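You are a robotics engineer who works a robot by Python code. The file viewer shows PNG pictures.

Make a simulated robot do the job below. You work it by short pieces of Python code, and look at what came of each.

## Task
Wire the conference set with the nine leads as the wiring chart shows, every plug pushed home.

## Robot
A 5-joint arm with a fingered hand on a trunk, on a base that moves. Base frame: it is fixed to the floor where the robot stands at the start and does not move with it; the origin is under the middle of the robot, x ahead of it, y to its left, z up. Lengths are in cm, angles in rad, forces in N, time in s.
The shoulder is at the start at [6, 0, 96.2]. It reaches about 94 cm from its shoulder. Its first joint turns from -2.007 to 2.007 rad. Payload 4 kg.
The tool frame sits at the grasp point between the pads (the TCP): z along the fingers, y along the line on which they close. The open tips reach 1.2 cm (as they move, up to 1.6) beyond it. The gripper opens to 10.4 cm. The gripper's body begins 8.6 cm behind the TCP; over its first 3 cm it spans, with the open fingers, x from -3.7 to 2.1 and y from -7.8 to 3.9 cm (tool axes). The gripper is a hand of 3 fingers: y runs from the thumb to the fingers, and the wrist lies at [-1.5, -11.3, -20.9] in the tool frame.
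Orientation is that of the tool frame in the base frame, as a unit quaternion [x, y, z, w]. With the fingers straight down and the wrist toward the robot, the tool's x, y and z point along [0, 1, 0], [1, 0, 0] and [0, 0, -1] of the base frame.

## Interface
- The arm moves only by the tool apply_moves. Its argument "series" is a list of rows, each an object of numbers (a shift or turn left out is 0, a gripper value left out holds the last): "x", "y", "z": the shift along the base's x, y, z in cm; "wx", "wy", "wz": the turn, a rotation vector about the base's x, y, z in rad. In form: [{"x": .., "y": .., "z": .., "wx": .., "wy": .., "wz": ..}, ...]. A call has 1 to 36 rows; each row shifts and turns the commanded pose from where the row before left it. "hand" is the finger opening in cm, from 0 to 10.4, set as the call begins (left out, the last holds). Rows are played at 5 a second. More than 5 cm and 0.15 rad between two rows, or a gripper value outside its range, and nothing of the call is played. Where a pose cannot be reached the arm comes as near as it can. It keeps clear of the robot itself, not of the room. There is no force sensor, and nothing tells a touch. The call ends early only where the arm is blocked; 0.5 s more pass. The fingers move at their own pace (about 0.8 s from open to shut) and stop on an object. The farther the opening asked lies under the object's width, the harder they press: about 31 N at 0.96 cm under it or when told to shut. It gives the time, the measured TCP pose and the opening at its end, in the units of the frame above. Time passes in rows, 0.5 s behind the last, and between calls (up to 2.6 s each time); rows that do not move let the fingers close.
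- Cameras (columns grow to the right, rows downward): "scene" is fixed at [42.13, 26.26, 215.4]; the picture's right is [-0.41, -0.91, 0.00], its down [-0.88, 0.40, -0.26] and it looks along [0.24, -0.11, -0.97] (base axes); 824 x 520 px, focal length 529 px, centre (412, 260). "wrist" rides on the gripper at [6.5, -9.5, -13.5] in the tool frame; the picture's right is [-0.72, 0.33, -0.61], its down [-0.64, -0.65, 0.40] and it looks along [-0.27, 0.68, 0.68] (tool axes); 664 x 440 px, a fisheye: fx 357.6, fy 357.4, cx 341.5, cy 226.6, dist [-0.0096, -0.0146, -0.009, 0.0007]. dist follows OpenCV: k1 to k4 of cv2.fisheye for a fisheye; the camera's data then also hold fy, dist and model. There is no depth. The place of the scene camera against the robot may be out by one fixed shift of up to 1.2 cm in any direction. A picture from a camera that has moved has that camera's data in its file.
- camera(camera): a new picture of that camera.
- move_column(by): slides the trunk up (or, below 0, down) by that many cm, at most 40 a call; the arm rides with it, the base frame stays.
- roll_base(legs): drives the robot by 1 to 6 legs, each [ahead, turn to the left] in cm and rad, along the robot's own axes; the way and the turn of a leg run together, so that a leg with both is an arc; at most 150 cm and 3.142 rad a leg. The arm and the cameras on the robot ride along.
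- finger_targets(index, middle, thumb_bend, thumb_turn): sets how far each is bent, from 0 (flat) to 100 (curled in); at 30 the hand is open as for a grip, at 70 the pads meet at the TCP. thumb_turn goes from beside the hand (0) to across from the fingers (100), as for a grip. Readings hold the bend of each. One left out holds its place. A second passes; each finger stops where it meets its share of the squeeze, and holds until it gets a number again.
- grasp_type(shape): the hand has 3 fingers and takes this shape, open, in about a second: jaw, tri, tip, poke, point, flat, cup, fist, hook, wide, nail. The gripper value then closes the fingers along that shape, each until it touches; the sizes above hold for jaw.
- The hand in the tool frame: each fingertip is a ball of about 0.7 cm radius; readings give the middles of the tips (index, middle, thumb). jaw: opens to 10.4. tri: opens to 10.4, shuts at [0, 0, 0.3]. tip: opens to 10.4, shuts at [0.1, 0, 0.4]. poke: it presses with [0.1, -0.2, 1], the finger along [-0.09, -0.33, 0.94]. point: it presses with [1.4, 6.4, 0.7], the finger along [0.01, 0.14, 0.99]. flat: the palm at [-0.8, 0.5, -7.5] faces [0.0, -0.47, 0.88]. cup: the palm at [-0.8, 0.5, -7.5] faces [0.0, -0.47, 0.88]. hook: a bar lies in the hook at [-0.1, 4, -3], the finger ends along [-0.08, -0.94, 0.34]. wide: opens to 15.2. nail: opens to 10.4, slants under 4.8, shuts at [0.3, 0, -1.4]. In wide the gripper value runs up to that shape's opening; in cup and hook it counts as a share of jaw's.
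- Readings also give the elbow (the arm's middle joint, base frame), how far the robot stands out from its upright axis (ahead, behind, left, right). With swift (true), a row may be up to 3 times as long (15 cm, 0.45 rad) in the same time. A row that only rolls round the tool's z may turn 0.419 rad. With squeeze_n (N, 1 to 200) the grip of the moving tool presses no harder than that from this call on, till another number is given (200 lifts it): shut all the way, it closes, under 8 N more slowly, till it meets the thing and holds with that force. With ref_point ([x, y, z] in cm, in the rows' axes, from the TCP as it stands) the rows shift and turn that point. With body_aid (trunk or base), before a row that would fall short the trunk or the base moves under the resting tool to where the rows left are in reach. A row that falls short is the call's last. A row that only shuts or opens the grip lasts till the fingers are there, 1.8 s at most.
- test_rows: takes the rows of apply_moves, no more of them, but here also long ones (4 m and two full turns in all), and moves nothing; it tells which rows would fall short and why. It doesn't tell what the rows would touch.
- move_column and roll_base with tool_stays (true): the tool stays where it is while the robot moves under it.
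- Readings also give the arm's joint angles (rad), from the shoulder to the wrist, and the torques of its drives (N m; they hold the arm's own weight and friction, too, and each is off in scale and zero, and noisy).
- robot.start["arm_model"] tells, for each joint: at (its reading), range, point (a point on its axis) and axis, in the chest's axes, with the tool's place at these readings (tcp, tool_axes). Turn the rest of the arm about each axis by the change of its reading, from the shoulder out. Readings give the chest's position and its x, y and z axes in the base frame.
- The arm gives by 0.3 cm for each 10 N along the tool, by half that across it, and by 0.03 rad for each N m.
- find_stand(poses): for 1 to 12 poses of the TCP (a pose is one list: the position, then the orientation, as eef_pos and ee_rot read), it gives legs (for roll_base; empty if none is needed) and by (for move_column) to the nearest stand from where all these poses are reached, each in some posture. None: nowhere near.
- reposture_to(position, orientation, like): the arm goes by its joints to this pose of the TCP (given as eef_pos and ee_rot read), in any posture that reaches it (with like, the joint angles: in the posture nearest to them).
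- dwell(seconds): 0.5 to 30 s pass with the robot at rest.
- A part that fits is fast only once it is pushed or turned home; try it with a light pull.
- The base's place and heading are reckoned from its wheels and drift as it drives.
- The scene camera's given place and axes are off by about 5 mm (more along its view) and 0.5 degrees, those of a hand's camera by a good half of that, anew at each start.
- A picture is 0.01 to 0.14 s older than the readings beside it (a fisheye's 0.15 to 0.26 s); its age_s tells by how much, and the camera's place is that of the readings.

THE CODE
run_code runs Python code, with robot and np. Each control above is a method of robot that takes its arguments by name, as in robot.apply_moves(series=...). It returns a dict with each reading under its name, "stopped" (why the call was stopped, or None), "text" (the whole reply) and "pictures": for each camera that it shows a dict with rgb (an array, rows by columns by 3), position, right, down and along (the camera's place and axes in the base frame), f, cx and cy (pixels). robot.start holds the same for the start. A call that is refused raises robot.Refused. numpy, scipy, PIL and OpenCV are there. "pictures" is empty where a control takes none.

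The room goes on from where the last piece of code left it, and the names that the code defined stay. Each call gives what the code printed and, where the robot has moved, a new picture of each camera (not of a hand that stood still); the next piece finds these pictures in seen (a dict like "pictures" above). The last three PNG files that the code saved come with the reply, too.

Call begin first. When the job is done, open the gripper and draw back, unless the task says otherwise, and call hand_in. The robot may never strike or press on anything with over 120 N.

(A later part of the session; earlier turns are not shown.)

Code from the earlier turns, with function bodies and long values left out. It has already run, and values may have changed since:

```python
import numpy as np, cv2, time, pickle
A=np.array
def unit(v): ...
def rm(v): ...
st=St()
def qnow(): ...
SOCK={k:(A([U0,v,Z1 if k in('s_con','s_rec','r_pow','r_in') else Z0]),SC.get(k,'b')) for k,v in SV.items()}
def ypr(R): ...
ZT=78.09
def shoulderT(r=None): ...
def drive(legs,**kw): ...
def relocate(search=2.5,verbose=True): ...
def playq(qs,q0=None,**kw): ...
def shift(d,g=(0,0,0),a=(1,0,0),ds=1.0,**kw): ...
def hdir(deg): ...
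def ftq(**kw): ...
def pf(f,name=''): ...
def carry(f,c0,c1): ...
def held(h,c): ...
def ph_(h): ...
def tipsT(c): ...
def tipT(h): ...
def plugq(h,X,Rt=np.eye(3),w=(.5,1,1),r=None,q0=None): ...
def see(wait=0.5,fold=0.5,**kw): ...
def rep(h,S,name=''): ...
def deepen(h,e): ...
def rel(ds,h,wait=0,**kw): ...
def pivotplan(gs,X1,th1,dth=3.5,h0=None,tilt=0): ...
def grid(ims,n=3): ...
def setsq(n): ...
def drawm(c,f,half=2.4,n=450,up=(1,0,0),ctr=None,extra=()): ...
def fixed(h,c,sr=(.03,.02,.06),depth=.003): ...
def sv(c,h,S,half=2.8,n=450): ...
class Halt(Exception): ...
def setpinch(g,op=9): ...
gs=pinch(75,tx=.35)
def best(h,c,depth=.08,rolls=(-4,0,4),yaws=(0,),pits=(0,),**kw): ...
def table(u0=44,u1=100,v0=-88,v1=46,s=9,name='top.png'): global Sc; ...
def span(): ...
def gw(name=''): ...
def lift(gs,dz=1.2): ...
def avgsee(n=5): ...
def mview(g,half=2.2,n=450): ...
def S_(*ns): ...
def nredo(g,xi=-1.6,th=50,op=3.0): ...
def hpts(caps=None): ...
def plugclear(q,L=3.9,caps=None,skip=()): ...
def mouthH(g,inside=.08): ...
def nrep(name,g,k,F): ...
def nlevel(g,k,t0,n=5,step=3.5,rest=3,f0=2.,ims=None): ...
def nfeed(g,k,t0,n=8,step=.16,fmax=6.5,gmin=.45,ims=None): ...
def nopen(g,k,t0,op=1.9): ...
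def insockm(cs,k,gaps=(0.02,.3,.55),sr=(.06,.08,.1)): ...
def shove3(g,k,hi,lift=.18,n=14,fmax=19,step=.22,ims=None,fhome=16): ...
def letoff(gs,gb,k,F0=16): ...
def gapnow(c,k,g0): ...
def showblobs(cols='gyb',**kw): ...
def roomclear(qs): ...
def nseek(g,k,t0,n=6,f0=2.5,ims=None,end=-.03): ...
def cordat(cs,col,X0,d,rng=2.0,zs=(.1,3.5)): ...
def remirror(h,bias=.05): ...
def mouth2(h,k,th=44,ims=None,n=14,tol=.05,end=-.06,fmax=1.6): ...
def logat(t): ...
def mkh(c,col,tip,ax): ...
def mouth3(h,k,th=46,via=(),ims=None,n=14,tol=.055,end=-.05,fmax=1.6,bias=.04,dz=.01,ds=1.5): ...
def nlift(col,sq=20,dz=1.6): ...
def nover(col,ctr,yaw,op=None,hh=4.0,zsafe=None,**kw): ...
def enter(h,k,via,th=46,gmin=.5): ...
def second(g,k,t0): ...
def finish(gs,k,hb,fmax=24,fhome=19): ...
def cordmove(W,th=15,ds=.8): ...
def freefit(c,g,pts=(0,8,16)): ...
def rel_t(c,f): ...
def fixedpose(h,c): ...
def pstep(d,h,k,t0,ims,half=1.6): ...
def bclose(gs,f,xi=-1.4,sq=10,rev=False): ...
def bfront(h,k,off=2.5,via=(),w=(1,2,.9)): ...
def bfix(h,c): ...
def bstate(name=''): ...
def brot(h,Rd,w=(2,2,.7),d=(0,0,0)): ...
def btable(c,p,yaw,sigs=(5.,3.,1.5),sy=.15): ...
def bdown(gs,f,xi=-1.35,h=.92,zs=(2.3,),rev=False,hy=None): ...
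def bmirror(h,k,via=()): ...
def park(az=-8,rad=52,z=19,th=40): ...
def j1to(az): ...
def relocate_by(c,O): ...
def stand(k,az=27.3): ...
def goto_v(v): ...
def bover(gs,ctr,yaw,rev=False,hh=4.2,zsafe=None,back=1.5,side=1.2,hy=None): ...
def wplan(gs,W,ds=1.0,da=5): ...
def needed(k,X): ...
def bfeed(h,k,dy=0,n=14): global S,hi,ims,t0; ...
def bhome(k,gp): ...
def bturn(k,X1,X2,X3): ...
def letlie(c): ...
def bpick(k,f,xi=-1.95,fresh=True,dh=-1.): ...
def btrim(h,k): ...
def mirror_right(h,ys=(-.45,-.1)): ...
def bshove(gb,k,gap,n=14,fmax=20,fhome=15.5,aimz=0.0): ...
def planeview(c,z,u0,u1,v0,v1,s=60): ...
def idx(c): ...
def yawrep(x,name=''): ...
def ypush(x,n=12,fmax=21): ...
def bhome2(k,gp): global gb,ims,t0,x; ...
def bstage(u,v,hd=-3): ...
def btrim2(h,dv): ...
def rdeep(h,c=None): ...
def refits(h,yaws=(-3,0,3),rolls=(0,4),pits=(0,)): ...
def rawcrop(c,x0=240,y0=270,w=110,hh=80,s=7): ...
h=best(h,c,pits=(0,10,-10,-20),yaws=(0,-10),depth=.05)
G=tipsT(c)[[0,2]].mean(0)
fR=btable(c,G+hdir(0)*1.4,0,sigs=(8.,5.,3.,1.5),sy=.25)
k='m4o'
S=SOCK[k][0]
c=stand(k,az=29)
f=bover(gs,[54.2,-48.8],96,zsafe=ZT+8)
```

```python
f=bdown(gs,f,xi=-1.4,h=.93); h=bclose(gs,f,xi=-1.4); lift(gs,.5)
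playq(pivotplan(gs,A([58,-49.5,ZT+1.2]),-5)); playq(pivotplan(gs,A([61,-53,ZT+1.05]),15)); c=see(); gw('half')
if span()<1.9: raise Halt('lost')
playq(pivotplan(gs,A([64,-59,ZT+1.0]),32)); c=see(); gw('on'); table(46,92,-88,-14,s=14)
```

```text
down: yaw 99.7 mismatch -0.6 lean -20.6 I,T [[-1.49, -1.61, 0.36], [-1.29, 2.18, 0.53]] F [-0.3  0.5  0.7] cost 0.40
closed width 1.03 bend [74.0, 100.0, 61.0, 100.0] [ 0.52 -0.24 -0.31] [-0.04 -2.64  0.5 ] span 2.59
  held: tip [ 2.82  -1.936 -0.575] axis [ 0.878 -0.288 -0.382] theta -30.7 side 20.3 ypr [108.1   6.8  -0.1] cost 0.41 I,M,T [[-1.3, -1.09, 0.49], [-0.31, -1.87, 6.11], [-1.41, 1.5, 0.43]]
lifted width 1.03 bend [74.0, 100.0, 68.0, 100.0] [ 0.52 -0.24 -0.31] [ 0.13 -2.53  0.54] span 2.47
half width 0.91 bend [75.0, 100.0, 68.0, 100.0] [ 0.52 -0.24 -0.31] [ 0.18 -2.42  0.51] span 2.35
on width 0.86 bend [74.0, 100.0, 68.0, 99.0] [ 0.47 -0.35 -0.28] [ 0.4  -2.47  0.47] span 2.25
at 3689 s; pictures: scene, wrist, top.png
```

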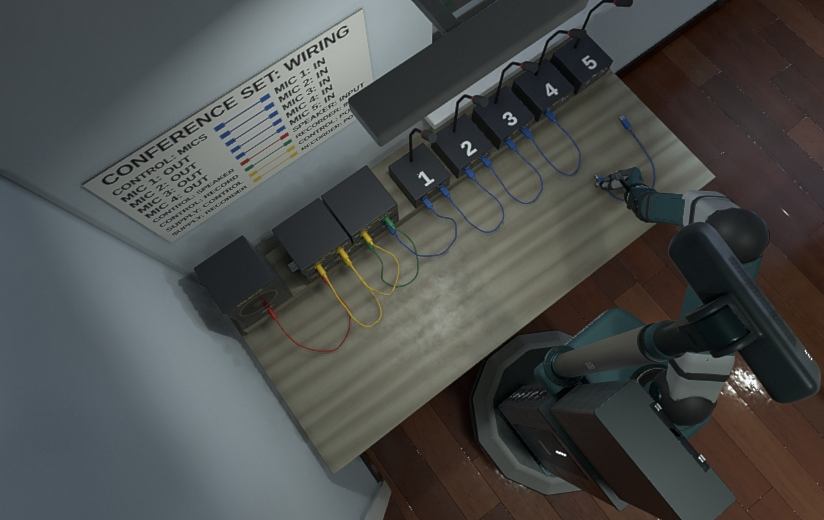

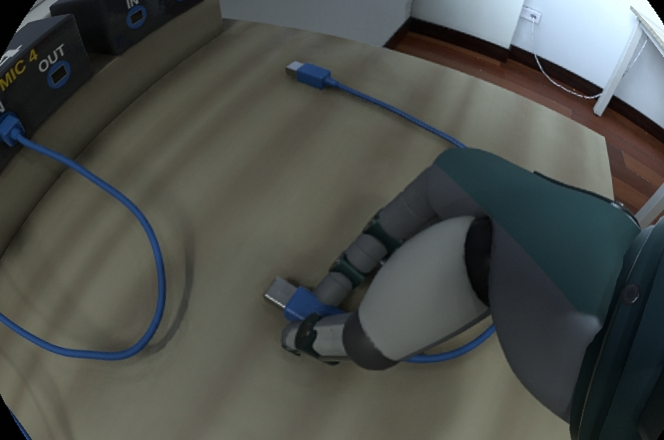

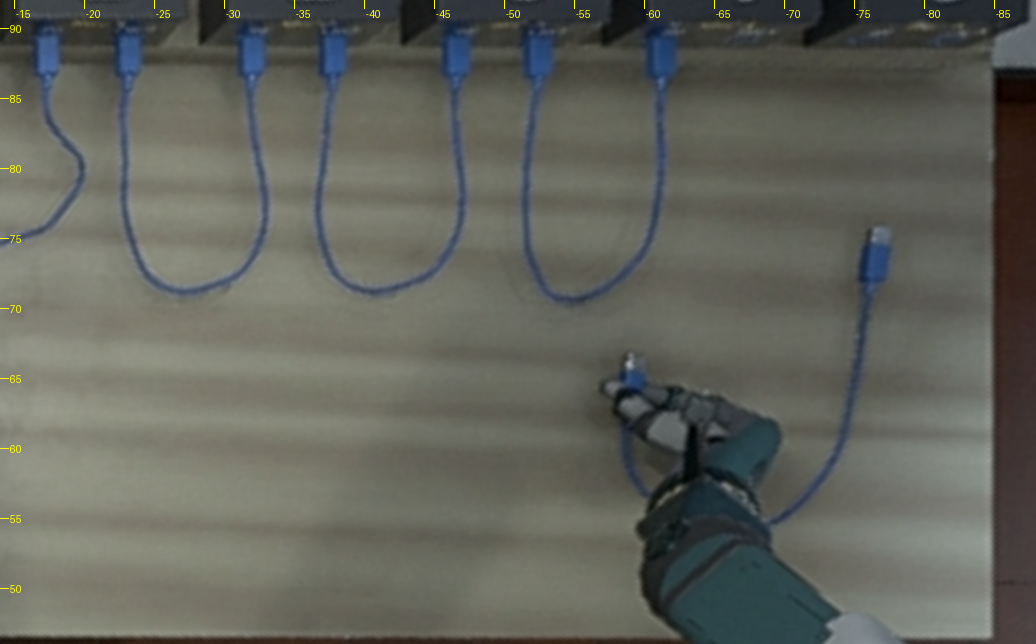

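```python
playq(pivotplan(gs,A([69,-63.5,ZT+1.0]),40)); c=see(); gw('on')
if span()<1.9: raise Halt('lost')
playq(pivotplan(gs,A([80.3,-65.2,ZT+1.0]),46)); c=see(); gw('staged'); f=letlie(c)
```

```text
on width 0.96 bend [75.0, 100.0, 68.0, 99.0] [ 0.55 -0.31 -0.2 ] [ 0.37 -2.65  0.46] span 2.44
staged width 0.94 bend [75.0, 100.0, 68.0, 99.0] [ 0.59 -0.41 -0.31] [ 0.28 -2.77  0.54] span 2.53
 front [ 81.401 -64.889  78.695] ypr [-8.2 -0.  -0. ] n 2228 cost 0.18 sd [0.01  0.006 0.002] [0.2 0.2 0.3]
at 3700 s; pictures: scene, wrist, fit.png, top.png
```

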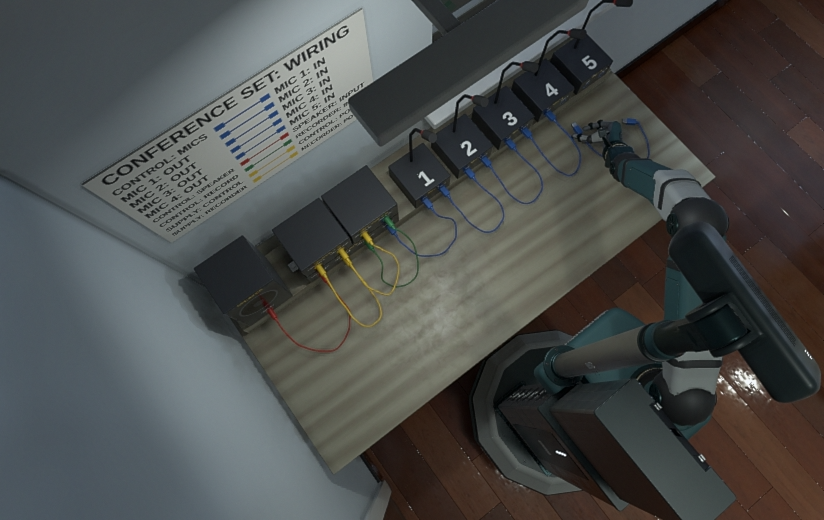

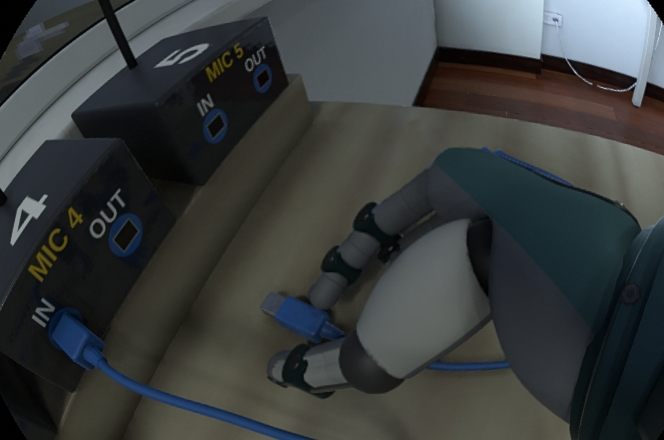

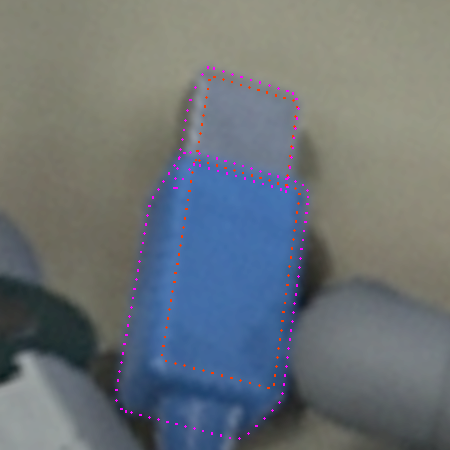

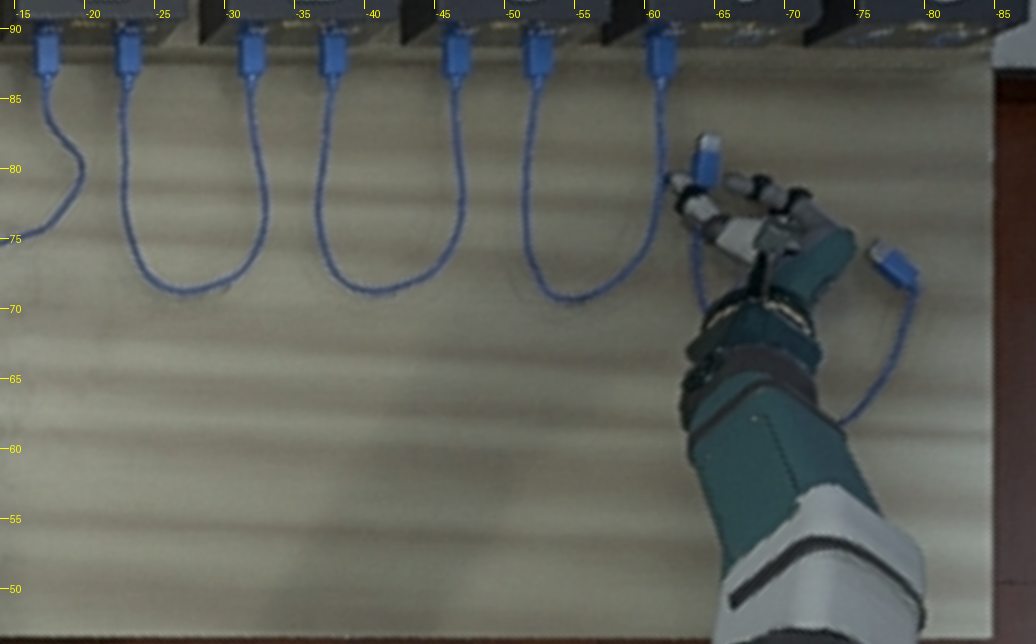

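```python
h=bpick(k,f,fresh=False)
```

```text
hand heading -3.7, plug -8.2
down: yaw -8.2 mismatch 4.5 lean 44.6 I,T [[-1.78, -1.67, 0.48], [-2.31, 2.2, 0.63]] F [-0.3  0.   0.2] cost 0.15
closed width 1.07 bend [75.0, 100.0, 68.0, 99.0] [ 0.4  -0.23 -0.33] [ 0.43 -2.75  0.45] span 2.64
  held: tip [ 2.682 -0.737  2.569] axis [0.675 0.217 0.705] theta 47.8 side 20.5 ypr [-8.3 -1.8 -0.1] cost 0.15 I,M,T [[-2.17, -1.34, 0.11], [-7.08, -2.43, 2.82], [-2.15, 1.3, 0.09]]
up width 1.36 bend [75.0, 100.0, 54.0, 99.0] [ 0.37 -0.43 -0.33] [ 0.24 -3.16  0.42] span 2.83
  held: tip [ 2.268 -0.623  2.675] axis [0.586 0.25  0.771] theta 61.6 side 29.5 ypr [-9.  -8.4 17.8] cost 0.43 I,M,T [[-2.08, -1.01, 0.47], [-7.18, -1.64, 2.9], [-2.25, 1.64, -0.5]]
at the socket [-0.2 -0.  -0.1] ((3.14, 'm4i'), 'panel 3.35')
at 3711 s; pictures: scene, wrist, fit.png
```

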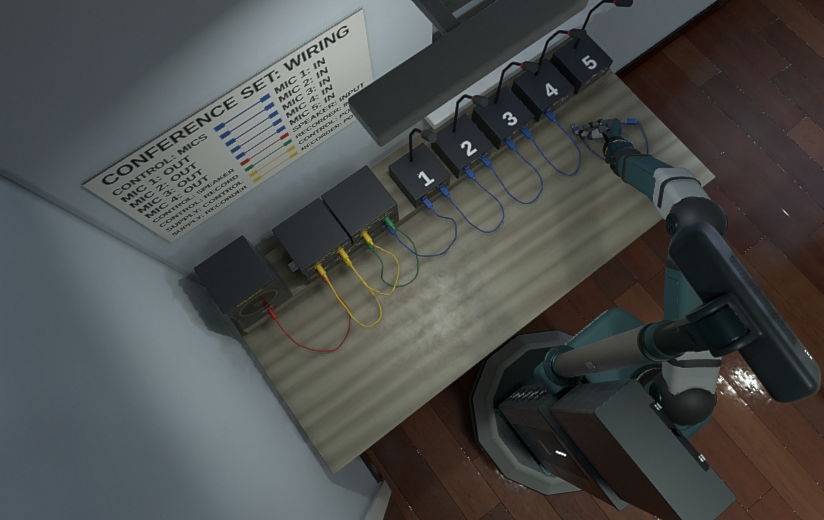

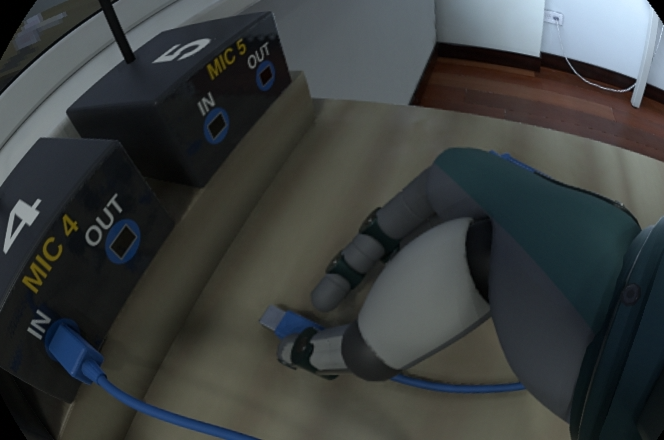

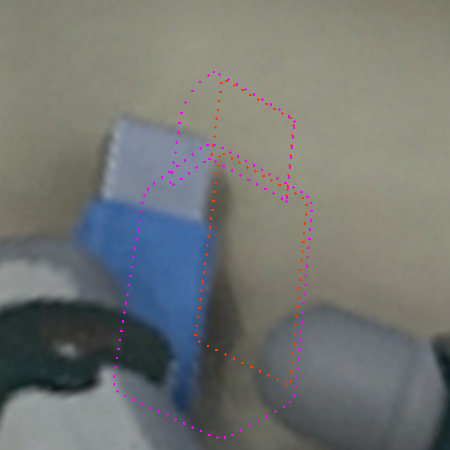

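```python
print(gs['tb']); setpinch(gs,10); shift([-.8,.6,.3],g=gs['g'],a=gs['y']); c=see(); f=btable(c,f['p']+A([0,.3,0]),-8,sigs=(8.,5.,3.,1.5),sy=.25); f['c']=c; pf(f); drawm(c,f).save('fit.png'); S_('setpinch','ftq','setsq')
```

```text
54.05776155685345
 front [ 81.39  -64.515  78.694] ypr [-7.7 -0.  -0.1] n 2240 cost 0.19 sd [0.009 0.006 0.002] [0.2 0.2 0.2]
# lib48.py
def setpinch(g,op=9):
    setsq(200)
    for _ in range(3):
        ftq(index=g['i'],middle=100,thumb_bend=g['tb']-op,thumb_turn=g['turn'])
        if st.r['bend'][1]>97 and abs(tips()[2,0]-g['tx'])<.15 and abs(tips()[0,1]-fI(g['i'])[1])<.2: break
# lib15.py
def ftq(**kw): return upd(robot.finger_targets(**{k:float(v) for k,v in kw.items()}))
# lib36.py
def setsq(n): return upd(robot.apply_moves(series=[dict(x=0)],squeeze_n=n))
at 3714 s; pictures: scene, wrist, fit.png
```

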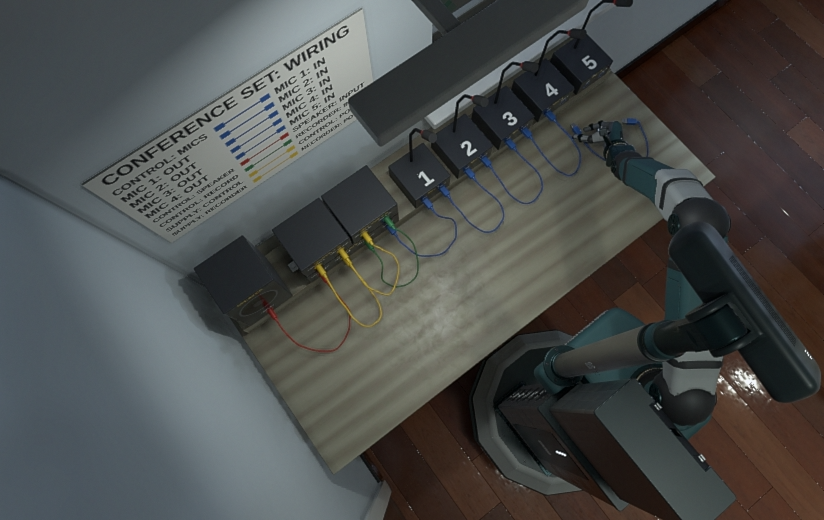

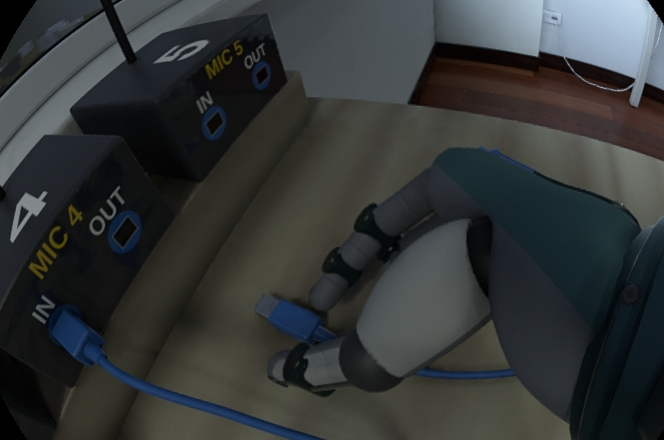

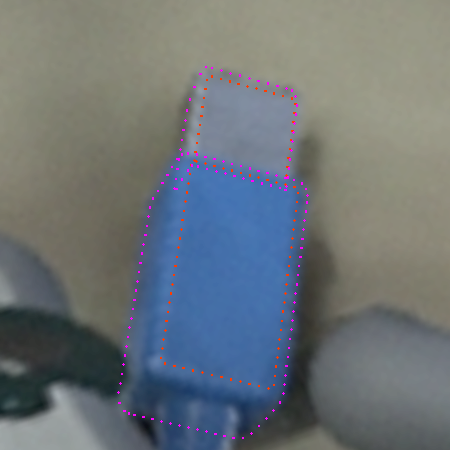

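```python
def bpick2(k,f,xi=-1.85,dh=-1.,fresh=False):
    hy=needed(k,f['p']+f['R'][:,0]*xi)+dh; print('hand heading %.1f, plug %.1f'%(hy,f['yaw']))
    if abs(hy-f['yaw'])>15: raise Halt('heading')
    setpinch(gs,10)
    if fresh: f=bover(gs,f['ctr'],f['yaw'],hy=hy,hh=3.4,zsafe=None)
    f=bdown(gs,f,xi=xi,h=.92,hy=hy,zs=(2.0,)); h=bclose(gs,f,xi=xi)
    shift([0,0,.35],g=gs['g'],a=gs['y'],ds=.4)
    if st.r['bend'][2]<64: ftq(thumb_bend=gs['tb']+12)
    shift([0,0,1.2],g=gs['g'],a=gs['y'],ds=.5); c=see(); gw('up'); h=best(h,c,depth=.05); ph_(h); drawm(c,h).save('fit.png'); st.h=h
    q1,e,a=plugq(h,SOCK[k][0]-[.5,0,0],w=(1,2,.9),q0=qnow()); print('at the socket',np.round(a,1),plugclear(q1)); h['res']=a
    if not .9<st.r['grip_width']<1.2 or h['med']>.4 or np.abs(a).max()>6: raise Halt('grip')
    return h
h=bpick2(k,f,xi=-1.8,dh=-2.5)
```

```text
hand heading -4.9, plug -7.7
down: yaw -8.3 mismatch 3.4 lean 48.3 I,T [[-1.84, -1.41, 0.38], [-2.13, 2.33, 0.56]] F [-0.  -0.1 -0. ] cost 0.20
closed width 1.12 bend [75.0, 100.0, 60.0, 99.0] [ 0.52 -0.38 -0.3 ] [ 0.39 -2.93  0.45] span 2.66
  held: tip [ 2.397 -1.01   2.508] axis [0.688 0.144 0.711] theta 45.5 side 23.5 ypr [-5.6  2.8  0.2] cost 0.16 I,M,T [[-1.89, -1.2, 0.39], [-6.9, -2.08, 3.09], [-1.82, 1.46, 0.27]]
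up width 1.01 bend [74.0, 100.0, 68.0, 98.0] [ 0.5  -0.09 -0.2 ] [ 0.5 -2.5  0.5] span 2.51
  held: tip [ 2.458 -0.797  2.48 ] axis [0.663 0.168 0.73 ] theta 50.0 side 26.8 ypr [-6.6  1.1  6. ] cost 0.14 I,M,T [[-1.83, -1.27, 0.25], [-7.02, -1.7, 2.98], [-1.72, 1.22, -0.02]]
at the socket [0.3 0.  0.2] ((3.17, 'm4i'), 'panel 3.45')
at 3724 s; pictures: scene, wrist, fit.png
```

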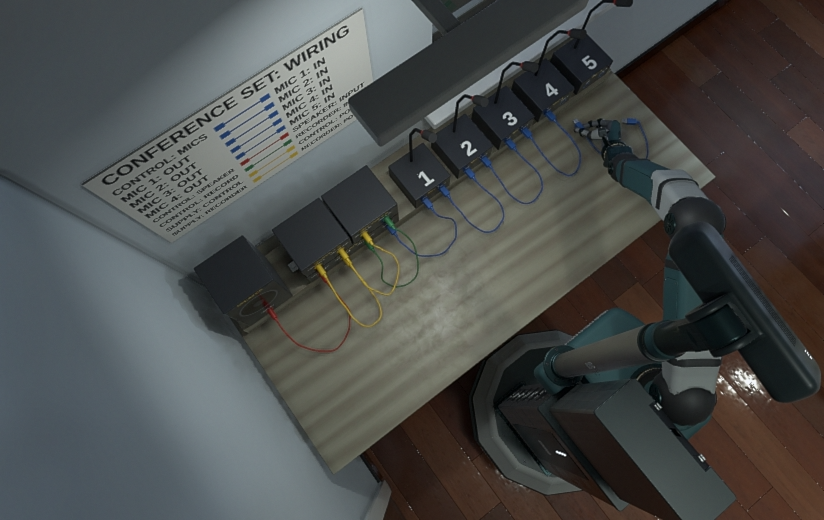

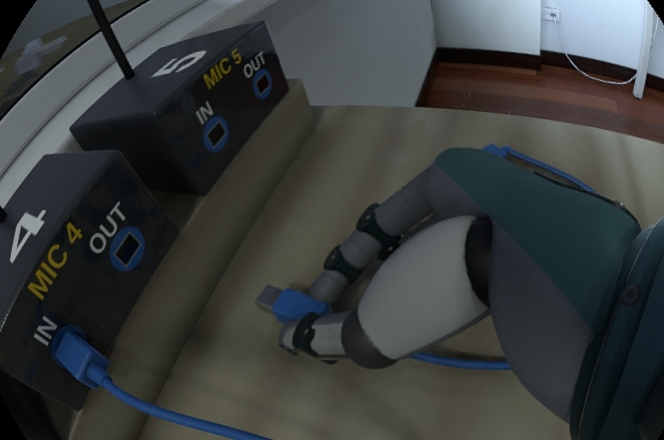

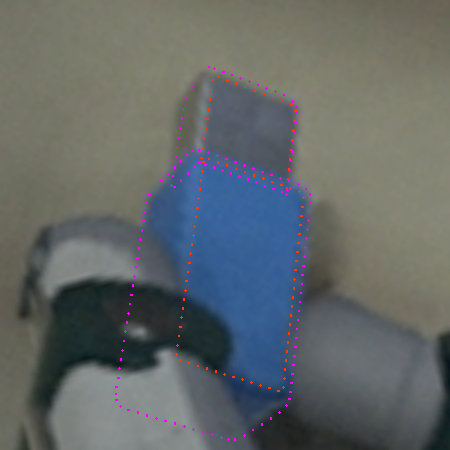

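```python
h=bmirror(h,k,via=[(83,S[1]-.8,84)]); print(mirror_right(h)[:2]); c=h['c']; print('by lifted fit',np.round(ypr(c['R']@st.h['Rh']),1))
```

```text
[-0.3 -0.  -0.1] rows 6 zmin 78.8 umax 83.1 vmax -53.1 8.7 ((4.11, 'm4i'), 'panel 5.47')
 width 1.01 bend [74.0, 100.0, 68.0, 98.0] [ 0.5  -0.09 -0.2 ] [ 0.5 -2.5  0.5] span 2.51
 tip-socket [-2.55  0.04 -0.03] ypr [ 0.7 -0.5 -3.2] tipH [ 2.43 -0.85  2.46] cost 0.21 tq [  0.84 -14.83  -4.68  -1.33] rings 4
   mirror e 0.47 contrast 7 text 17 at z 87.53 [  8   7   7   8   7  -7 -18 -13  -7  -8 -10   1  10  12   8   6   5   5   5   5   5]
 tip-socket [-0.67 -0.12 -0.31] ypr [-0.4  3.2  0.9] tipH [ 2.43 -0.62  2.82] cost 0.18 tq [  0.28 -15.57  -5.19  -1.23] rings 3
   mirror e 0.75 contrast 1 text 49 at z 86.96 [  7   8  10   6  -8 -10  -4  -1  -2  -1   4   5   5   5   5   5   5   4   4   4   4]
 tip-socket [-0.66 -0.09  0.05] ypr [-1.2  3.9  1.1] tipH [ 2.45 -0.59  2.8 ] cost 0.25 tq [  0.81 -14.97  -4.98  -1.3 ] rings 3
(-0.20661084127834886, np.float64(11.550091730023478))
by lifted fit [-1.7  0.1  2.9]
at 3729 s; pictures: scene, wrist, fit.png
```

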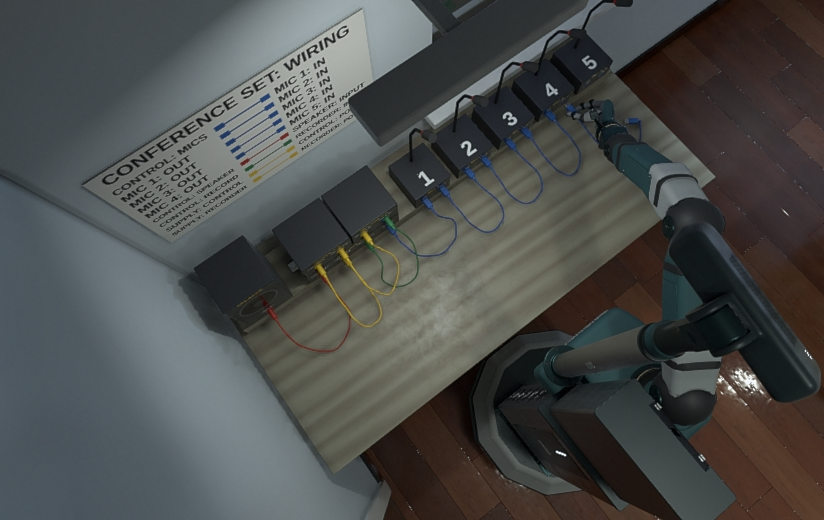

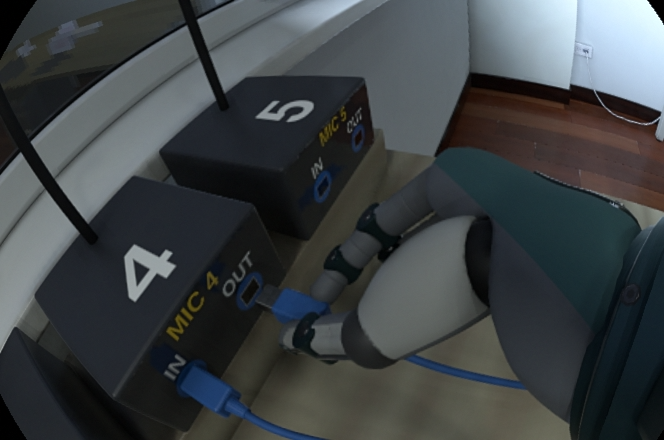

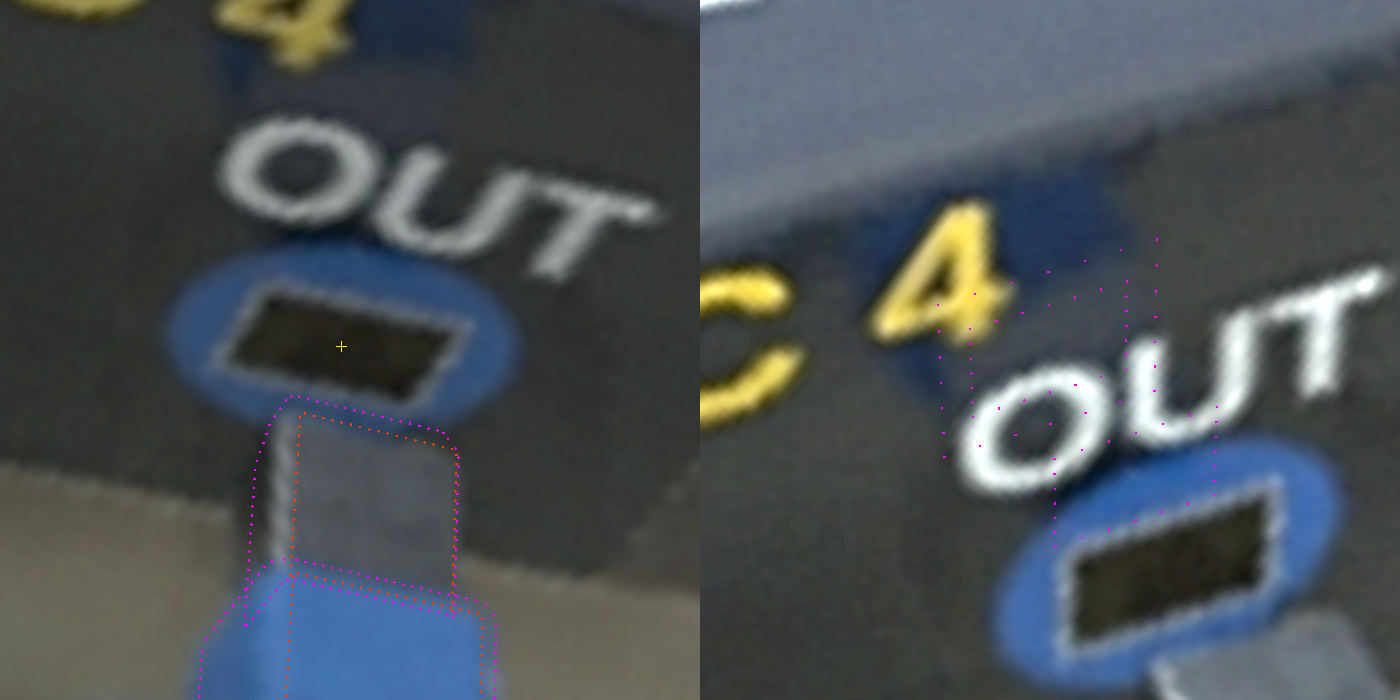

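```python
h=rdeep(h); brot(h,rm([np.radians(-2.5),0,0])); c=see(); h=bfix(h,c); d=S-tipT(h); rel([[d[0]-.65,d[1],d[2]]],h); h=rdeep(h,avgsee(3)); c=h['c']; print('by lifted fit',np.round(ypr(c['R']@st.h['Rh']),1))
grid([sv(c,h,S,half=2.2,n=700),mview(h,2.2,700)],2).save('fit.png')
```

```text
right mirror -0.21 contrast 12
 tip-socket [-0.76 -0.02  0.23] ypr [-0.9  4.5  1. ] tipH [ 2.52 -0.7   2.62] cost 0.25 tq [  0.81 -14.97  -4.98  -1.3 ] rings 3
   turn [-2.5 -0.1  1.4]
  right mirror 0.07 contrast 10
 tip-socket [-0.64 -0.04 -0.09] ypr [ 0.8  6.2 -1.8] tipH [ 2.53 -0.67  2.65] cost 0.21 tq [  0.96 -15.28  -4.9   -1.31] rings 3
by lifted fit [-0.3  0.5  0.4]
at 3731 s; pictures: scene, wrist, fit.png
```

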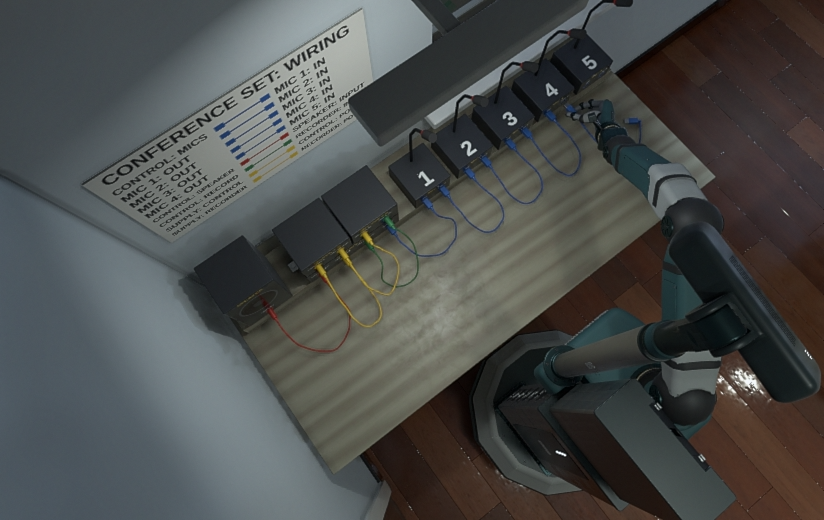

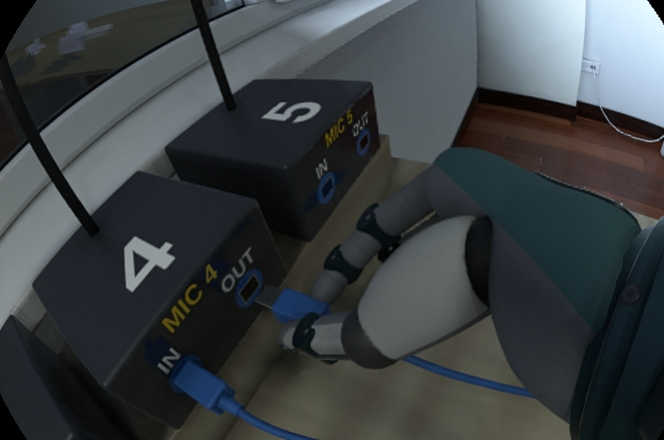

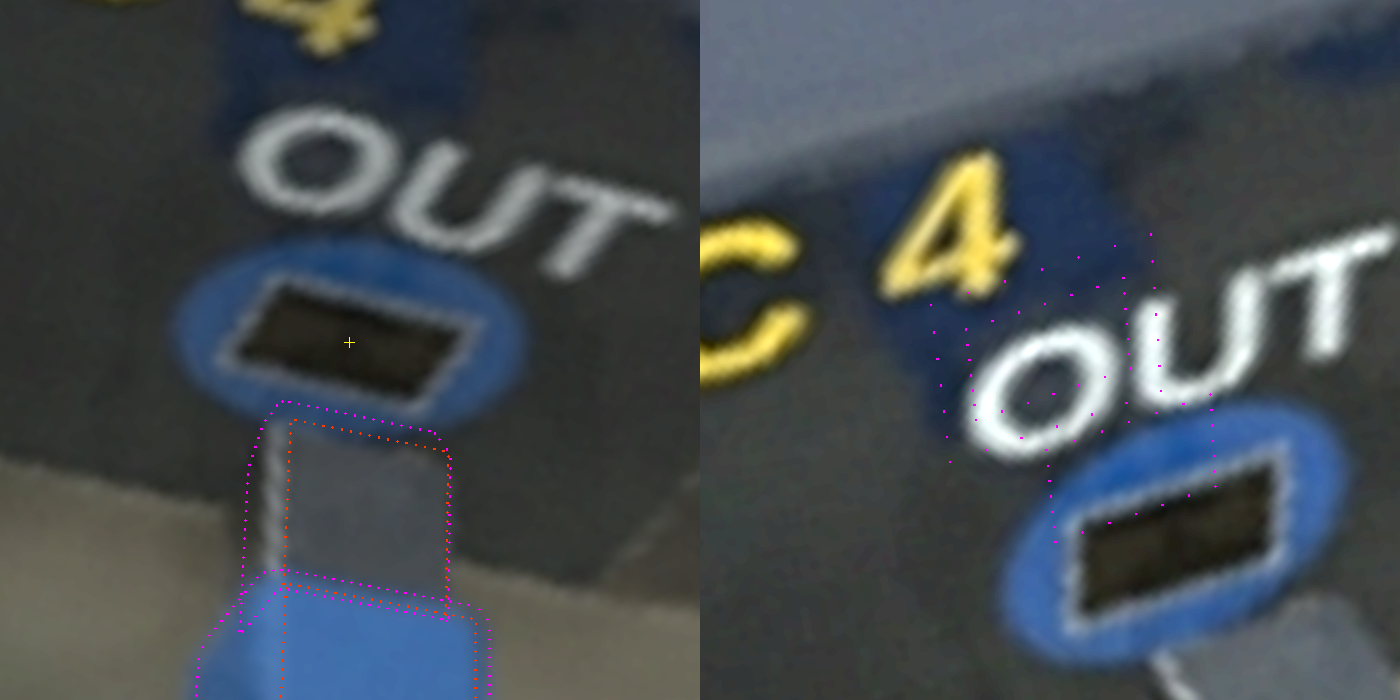

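```python
rel([[-.25,.03,.08]],h); c=avgsee(4)
def anchored(h,c):
    p,R=carry(st.h,st.h['c'],c); ph,_=carry(h,h['c'],c); w=unit(p-c['position']); g=dict(h); g['R']=R; g['p']=p+w*((ph-p)@w); g=held(g,c); return fixed(g,c,sr=(.01,.006,.02))
g=anchored(h,c); rep(g,S); e,con,_=mirror_right(g); print(e,con,_); g=fixed(deepen(g,e),c,sr=(.01,.006,.02)); rep(g,S); print(mirror_right(g)[:2]); g['tx']=gs['tx']
grid([sv(c,g,S,half=2.2,n=700),mview(g,2.2,700)],2).save('fit.png')
```

```text
tip-socket [-0.94 -0.13 -0.12] ypr [-1.1  0.8 -0. ] tipH [ 2.4  -0.62  2.72] cost 0.18 tq [  0.78 -14.95  -5.05  -1.27] rings 4
-0.005726885285027563 11.103419973879312 [10 10 12 14 15 16 16 16 14 13 11  8  6  5  5  5  5  5  5  5]
 tip-socket [-0.94 -0.13 -0.1 ] ypr [-1.1  1.2 -0.3] tipH [ 2.41 -0.62  2.71] cost 0.18 tq [  0.78 -14.95  -5.05  -1.27] rings 4
(0.0045276246936965785, np.float64(11.221751778354744))
at 3732 s; pictures: scene, wrist, fit.png
```

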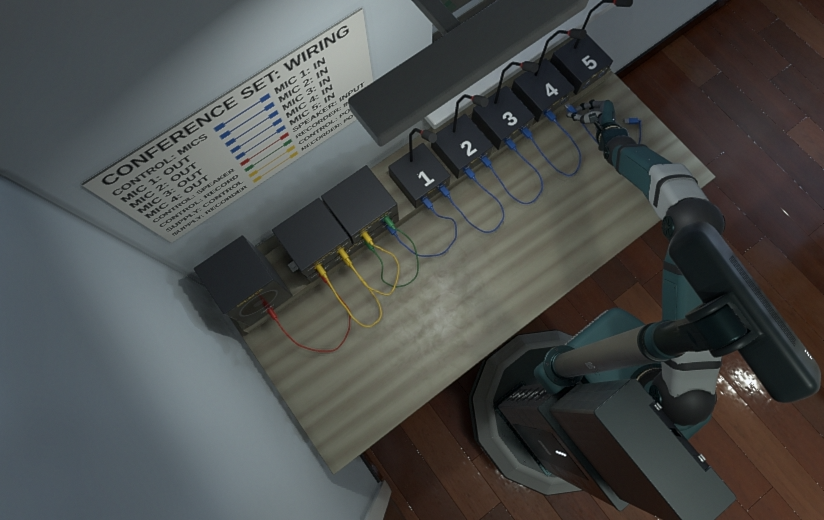

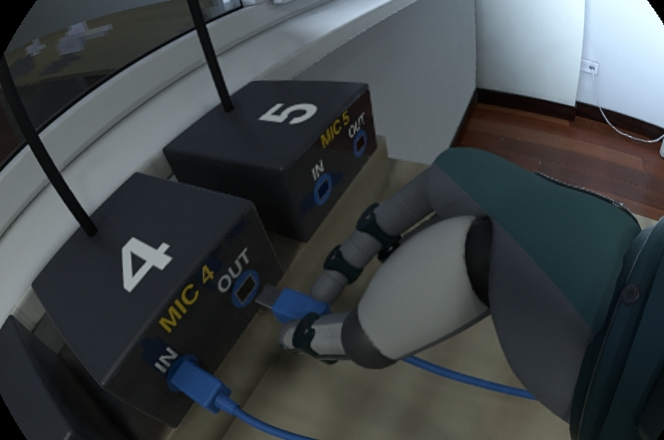

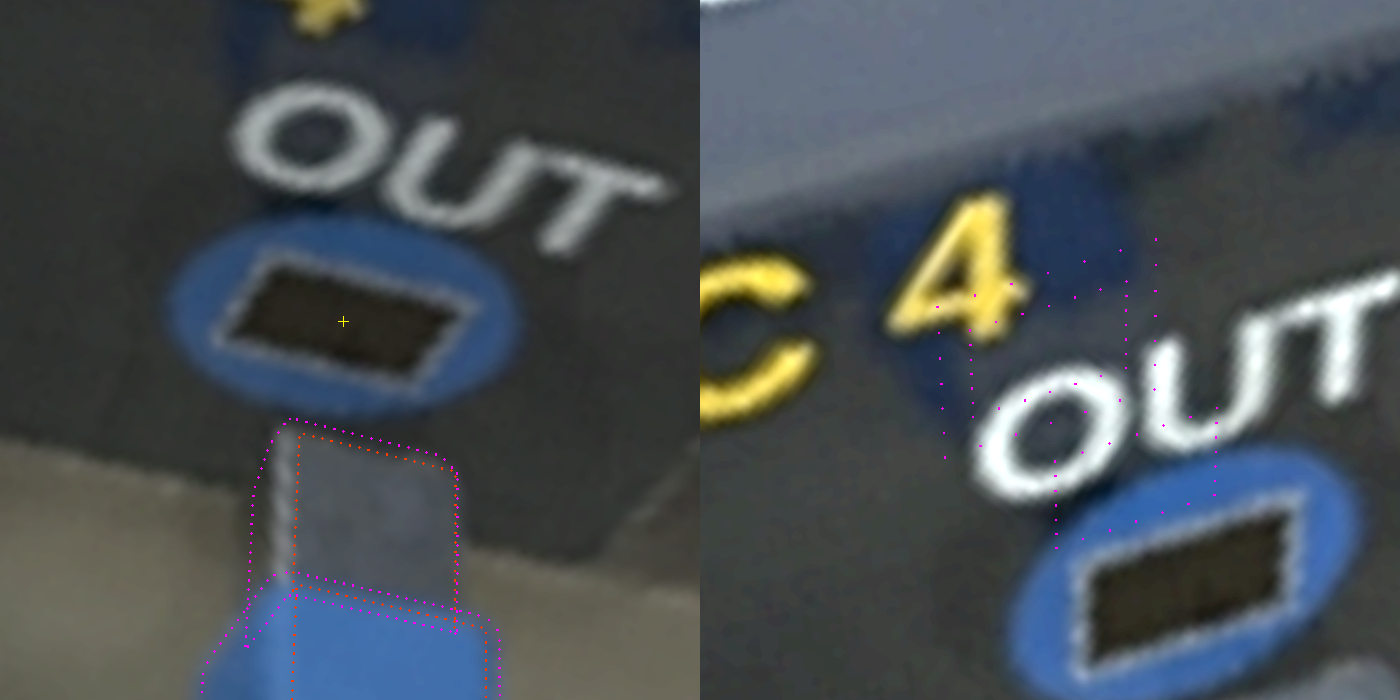

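```python
def bfix(h,c):
    g=fixed(h,c,sr=(.01,.005,.02)); g['tx']=h.get('tx',0); return g
h=g; gp=bfeed(h,k,dy=-.035)
```

```text
tip-S [-0.57  0.04  0.04] shift in hand [0.02 0.01 0.02] width 1.01 F [ 0.  0. -0.] cost 0.21
  tip-S [-0.35  0.01 -0.07] shift in hand [-0.04 -0.01 -0.02] width 1.01 F [ 0.1  0.  -0.1] cost 0.16
  tip-S [-0.06 -0.05 -0.02] shift in hand [0.02 0.   0.02] width 1.01 F [-0.2  0.1  0.2] cost 0.20
  tip-S [ 0.09  0.05 -0.01] shift in hand [0.01 0.01 0.01] width 1.01 F [ 0.4 -0.2 -0.1] cost 0.20
  tip-S [0.16 0.02 0.04] shift in hand [-0.02  0.01 -0.02] width 1.0 F [ 0.9 -0.  -0.1] cost 0.19
start gap 1.17 F [0.7 0.1 0.1] fingers on body -1.92 w 1.0
push gap 1.02 F [2.1 0.4 0. ] fingers on body -1.87 w 1.0
push gap 1.03 F [2.5 0.5 0.1] fingers on body -1.87 w 1.0
push gap 0.92 F [ 3.8  0.8 -0. ] fingers on body -1.85 w 0.99
push gap 0.77 F [ 2.9 -0.1 -0.2] fingers on body -1.86 w 1.0
push gap 0.59 F [ 4.7  0.3 -0.2] fingers on body -1.85 w 0.99
push gap 0.54 F [ 6.3  0.7 -0.3] fingers on body -1.82 w 0.99
push gap 0.51 F [ 7.1  1.1 -0.4] fingers on body -1.80 w 0.99
push gap 0.50 F [ 5.1  0.7 -0.1] fingers on body -1.73 w 0.96
push gap 0.50 F [ 6.9  0.3 -0.2] fingers on body -1.64 w 0.95
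at 3747 s; pictures: scene, wrist, push.png
```

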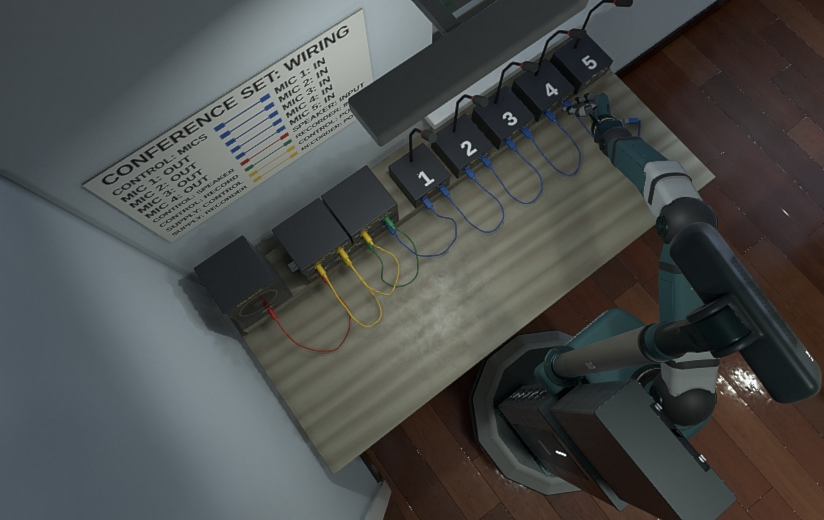

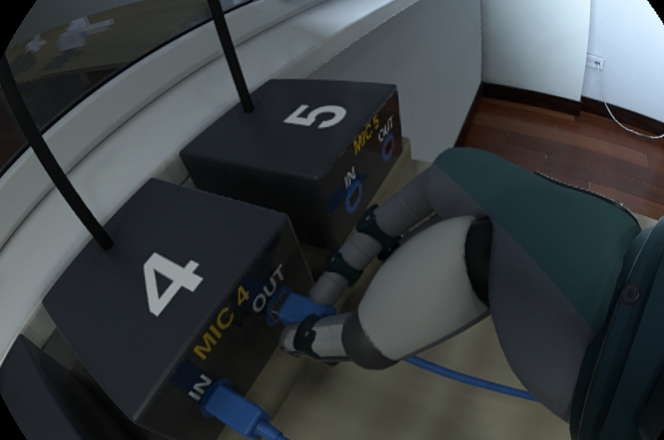

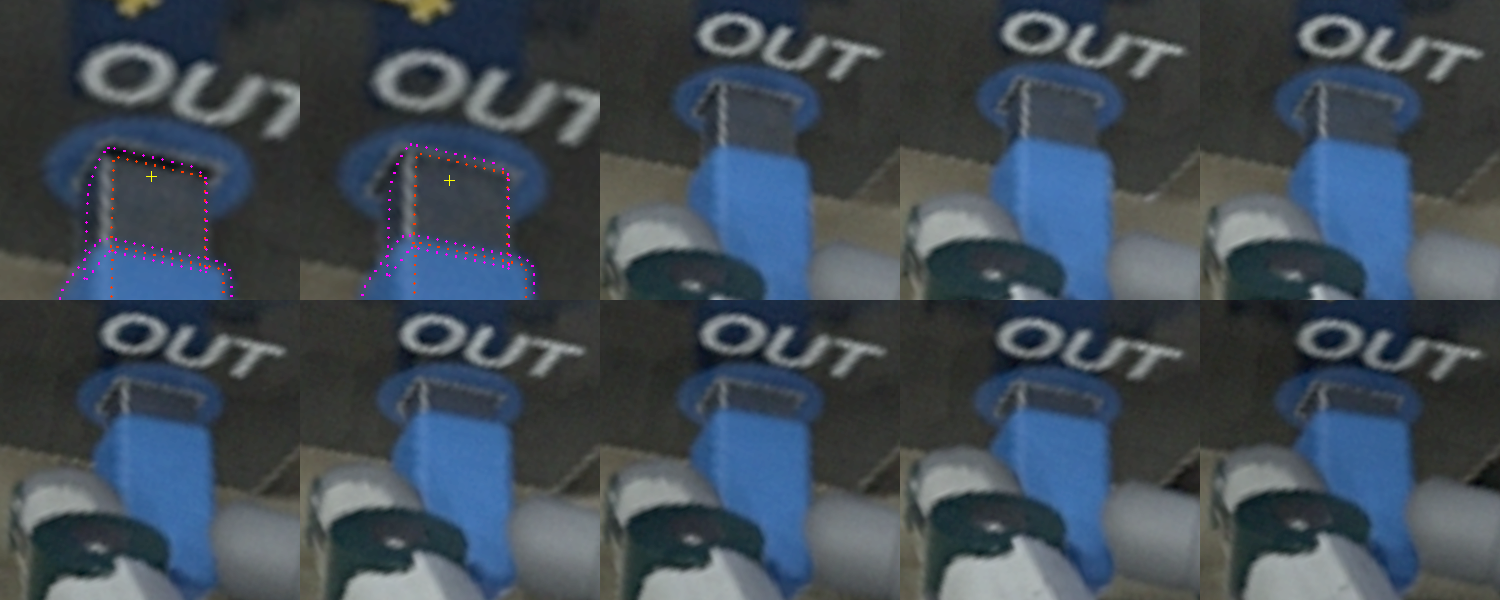

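```python
hv=bhome2(k,gp)
```

```text
free gap 0.62 ypr [-5.   1.5  0.1] cost 0.13 I,T [[-3.54, -2.11, 0.56], [-4.07, 1.26, 0.17]] 
  boot span 1.69
pinched gap 0.71 ypr [ 6.8  1.3 -1. ] cost 0.16 I,T [[-3.94, -0.5, 0.51], [-3.47, 0.94, -0.19]] 
side mid [-4.41 -0.22 -0.14] span 1.47 F [-0.8  1.1 -0. ] gap 0.67 ypr [ 5.3  2.7 -1.6] cost 0.19
side mid [-4.42 -0.05 -0.07] span 1.42 F [0.3 2.  0.3] gap 0.63 ypr [ 3.9  3.4 -0.7] cost 0.18
side mid [-4.39  0.15  0.04] span 1.48 F [0.5 2.2 0.4] gap 0.59 ypr [ 1.4  4.  -0.5] cost 0.17
side mid [-4.43  0.25  0.02] span 1.49 F [ 0.9  2.1 -0.2] gap 0.64 ypr [-0.2  2.6 -0.7] cost 0.16
push e0.75 mid [-4.39  0.22 -0.02] span 1.56 F [ 3.4 -0.1  0.4] gap 0.61 ypr [ 0.4  4.3 -0.5] cost 0.21
push e0.75 mid [-4.32  0.23 -0.14] span 1.59 F [ 6.8 -0.1  0.1] gap 0.60 ypr [ 0.1  4.4 -0.4] cost 0.15
push e0.73 mid [-4.15  0.24 -0.07] span 1.47 F [7.5 0.1 0.1] gap 0.59 ypr [ 0.6  5.5 -0.4] cost 0.19
push e0.65 mid [-4.    0.23  0.  ] span 1.49 F [ 9.6 -0.7 -1. ] gap 0.51 ypr [ 0.5  5.1 -0.3] cost 0.17
push e0.58 mid [-3.95  0.24  0.05] span 1.49 F [14.8  0.8 -1.2] gap 0.48 ypr [ 0.3  4.6 -0.5] cost 0.16
push e0.47 mid [-3.87  0.28  0.14] span 1.53 F [15.8  2.2 -1.3] gap 0.42 ypr [-0.2  3.  -0.7] cost 0.19
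push e0.15 mid [-3.47  0.3   0.17] span 1.53 F [11.7  0.3 -1.1] gap 0.02 ypr [ 0.6  3.5 -0.3] cost 0.15
push e0.14 mid [-3.44  0.26  0.23] span 1.61 F [13.9  1.5 -0.6] gap 0.00 ypr [ 0.7  3.2 -0.3] cost 0.15
push e0.08 mid [-3.39  0.28  0.24] span 1.61 F [18.1  3.1 -1.5] gap -0.06 ypr [ 0.3  2.7 -0.6] cost 0.14
m4o edge (0.149921293773507, np.float64(17.228517781817523))
home? m4o gap 0.00 ypr [-0.3  0.7  0.3] cost 0.13 I,T [[-6.23, -0.61, 5.13], [-6.63, 3.69, 5.03]]
at 3781 s; pictures: scene, wrist, push.png, home.png
```

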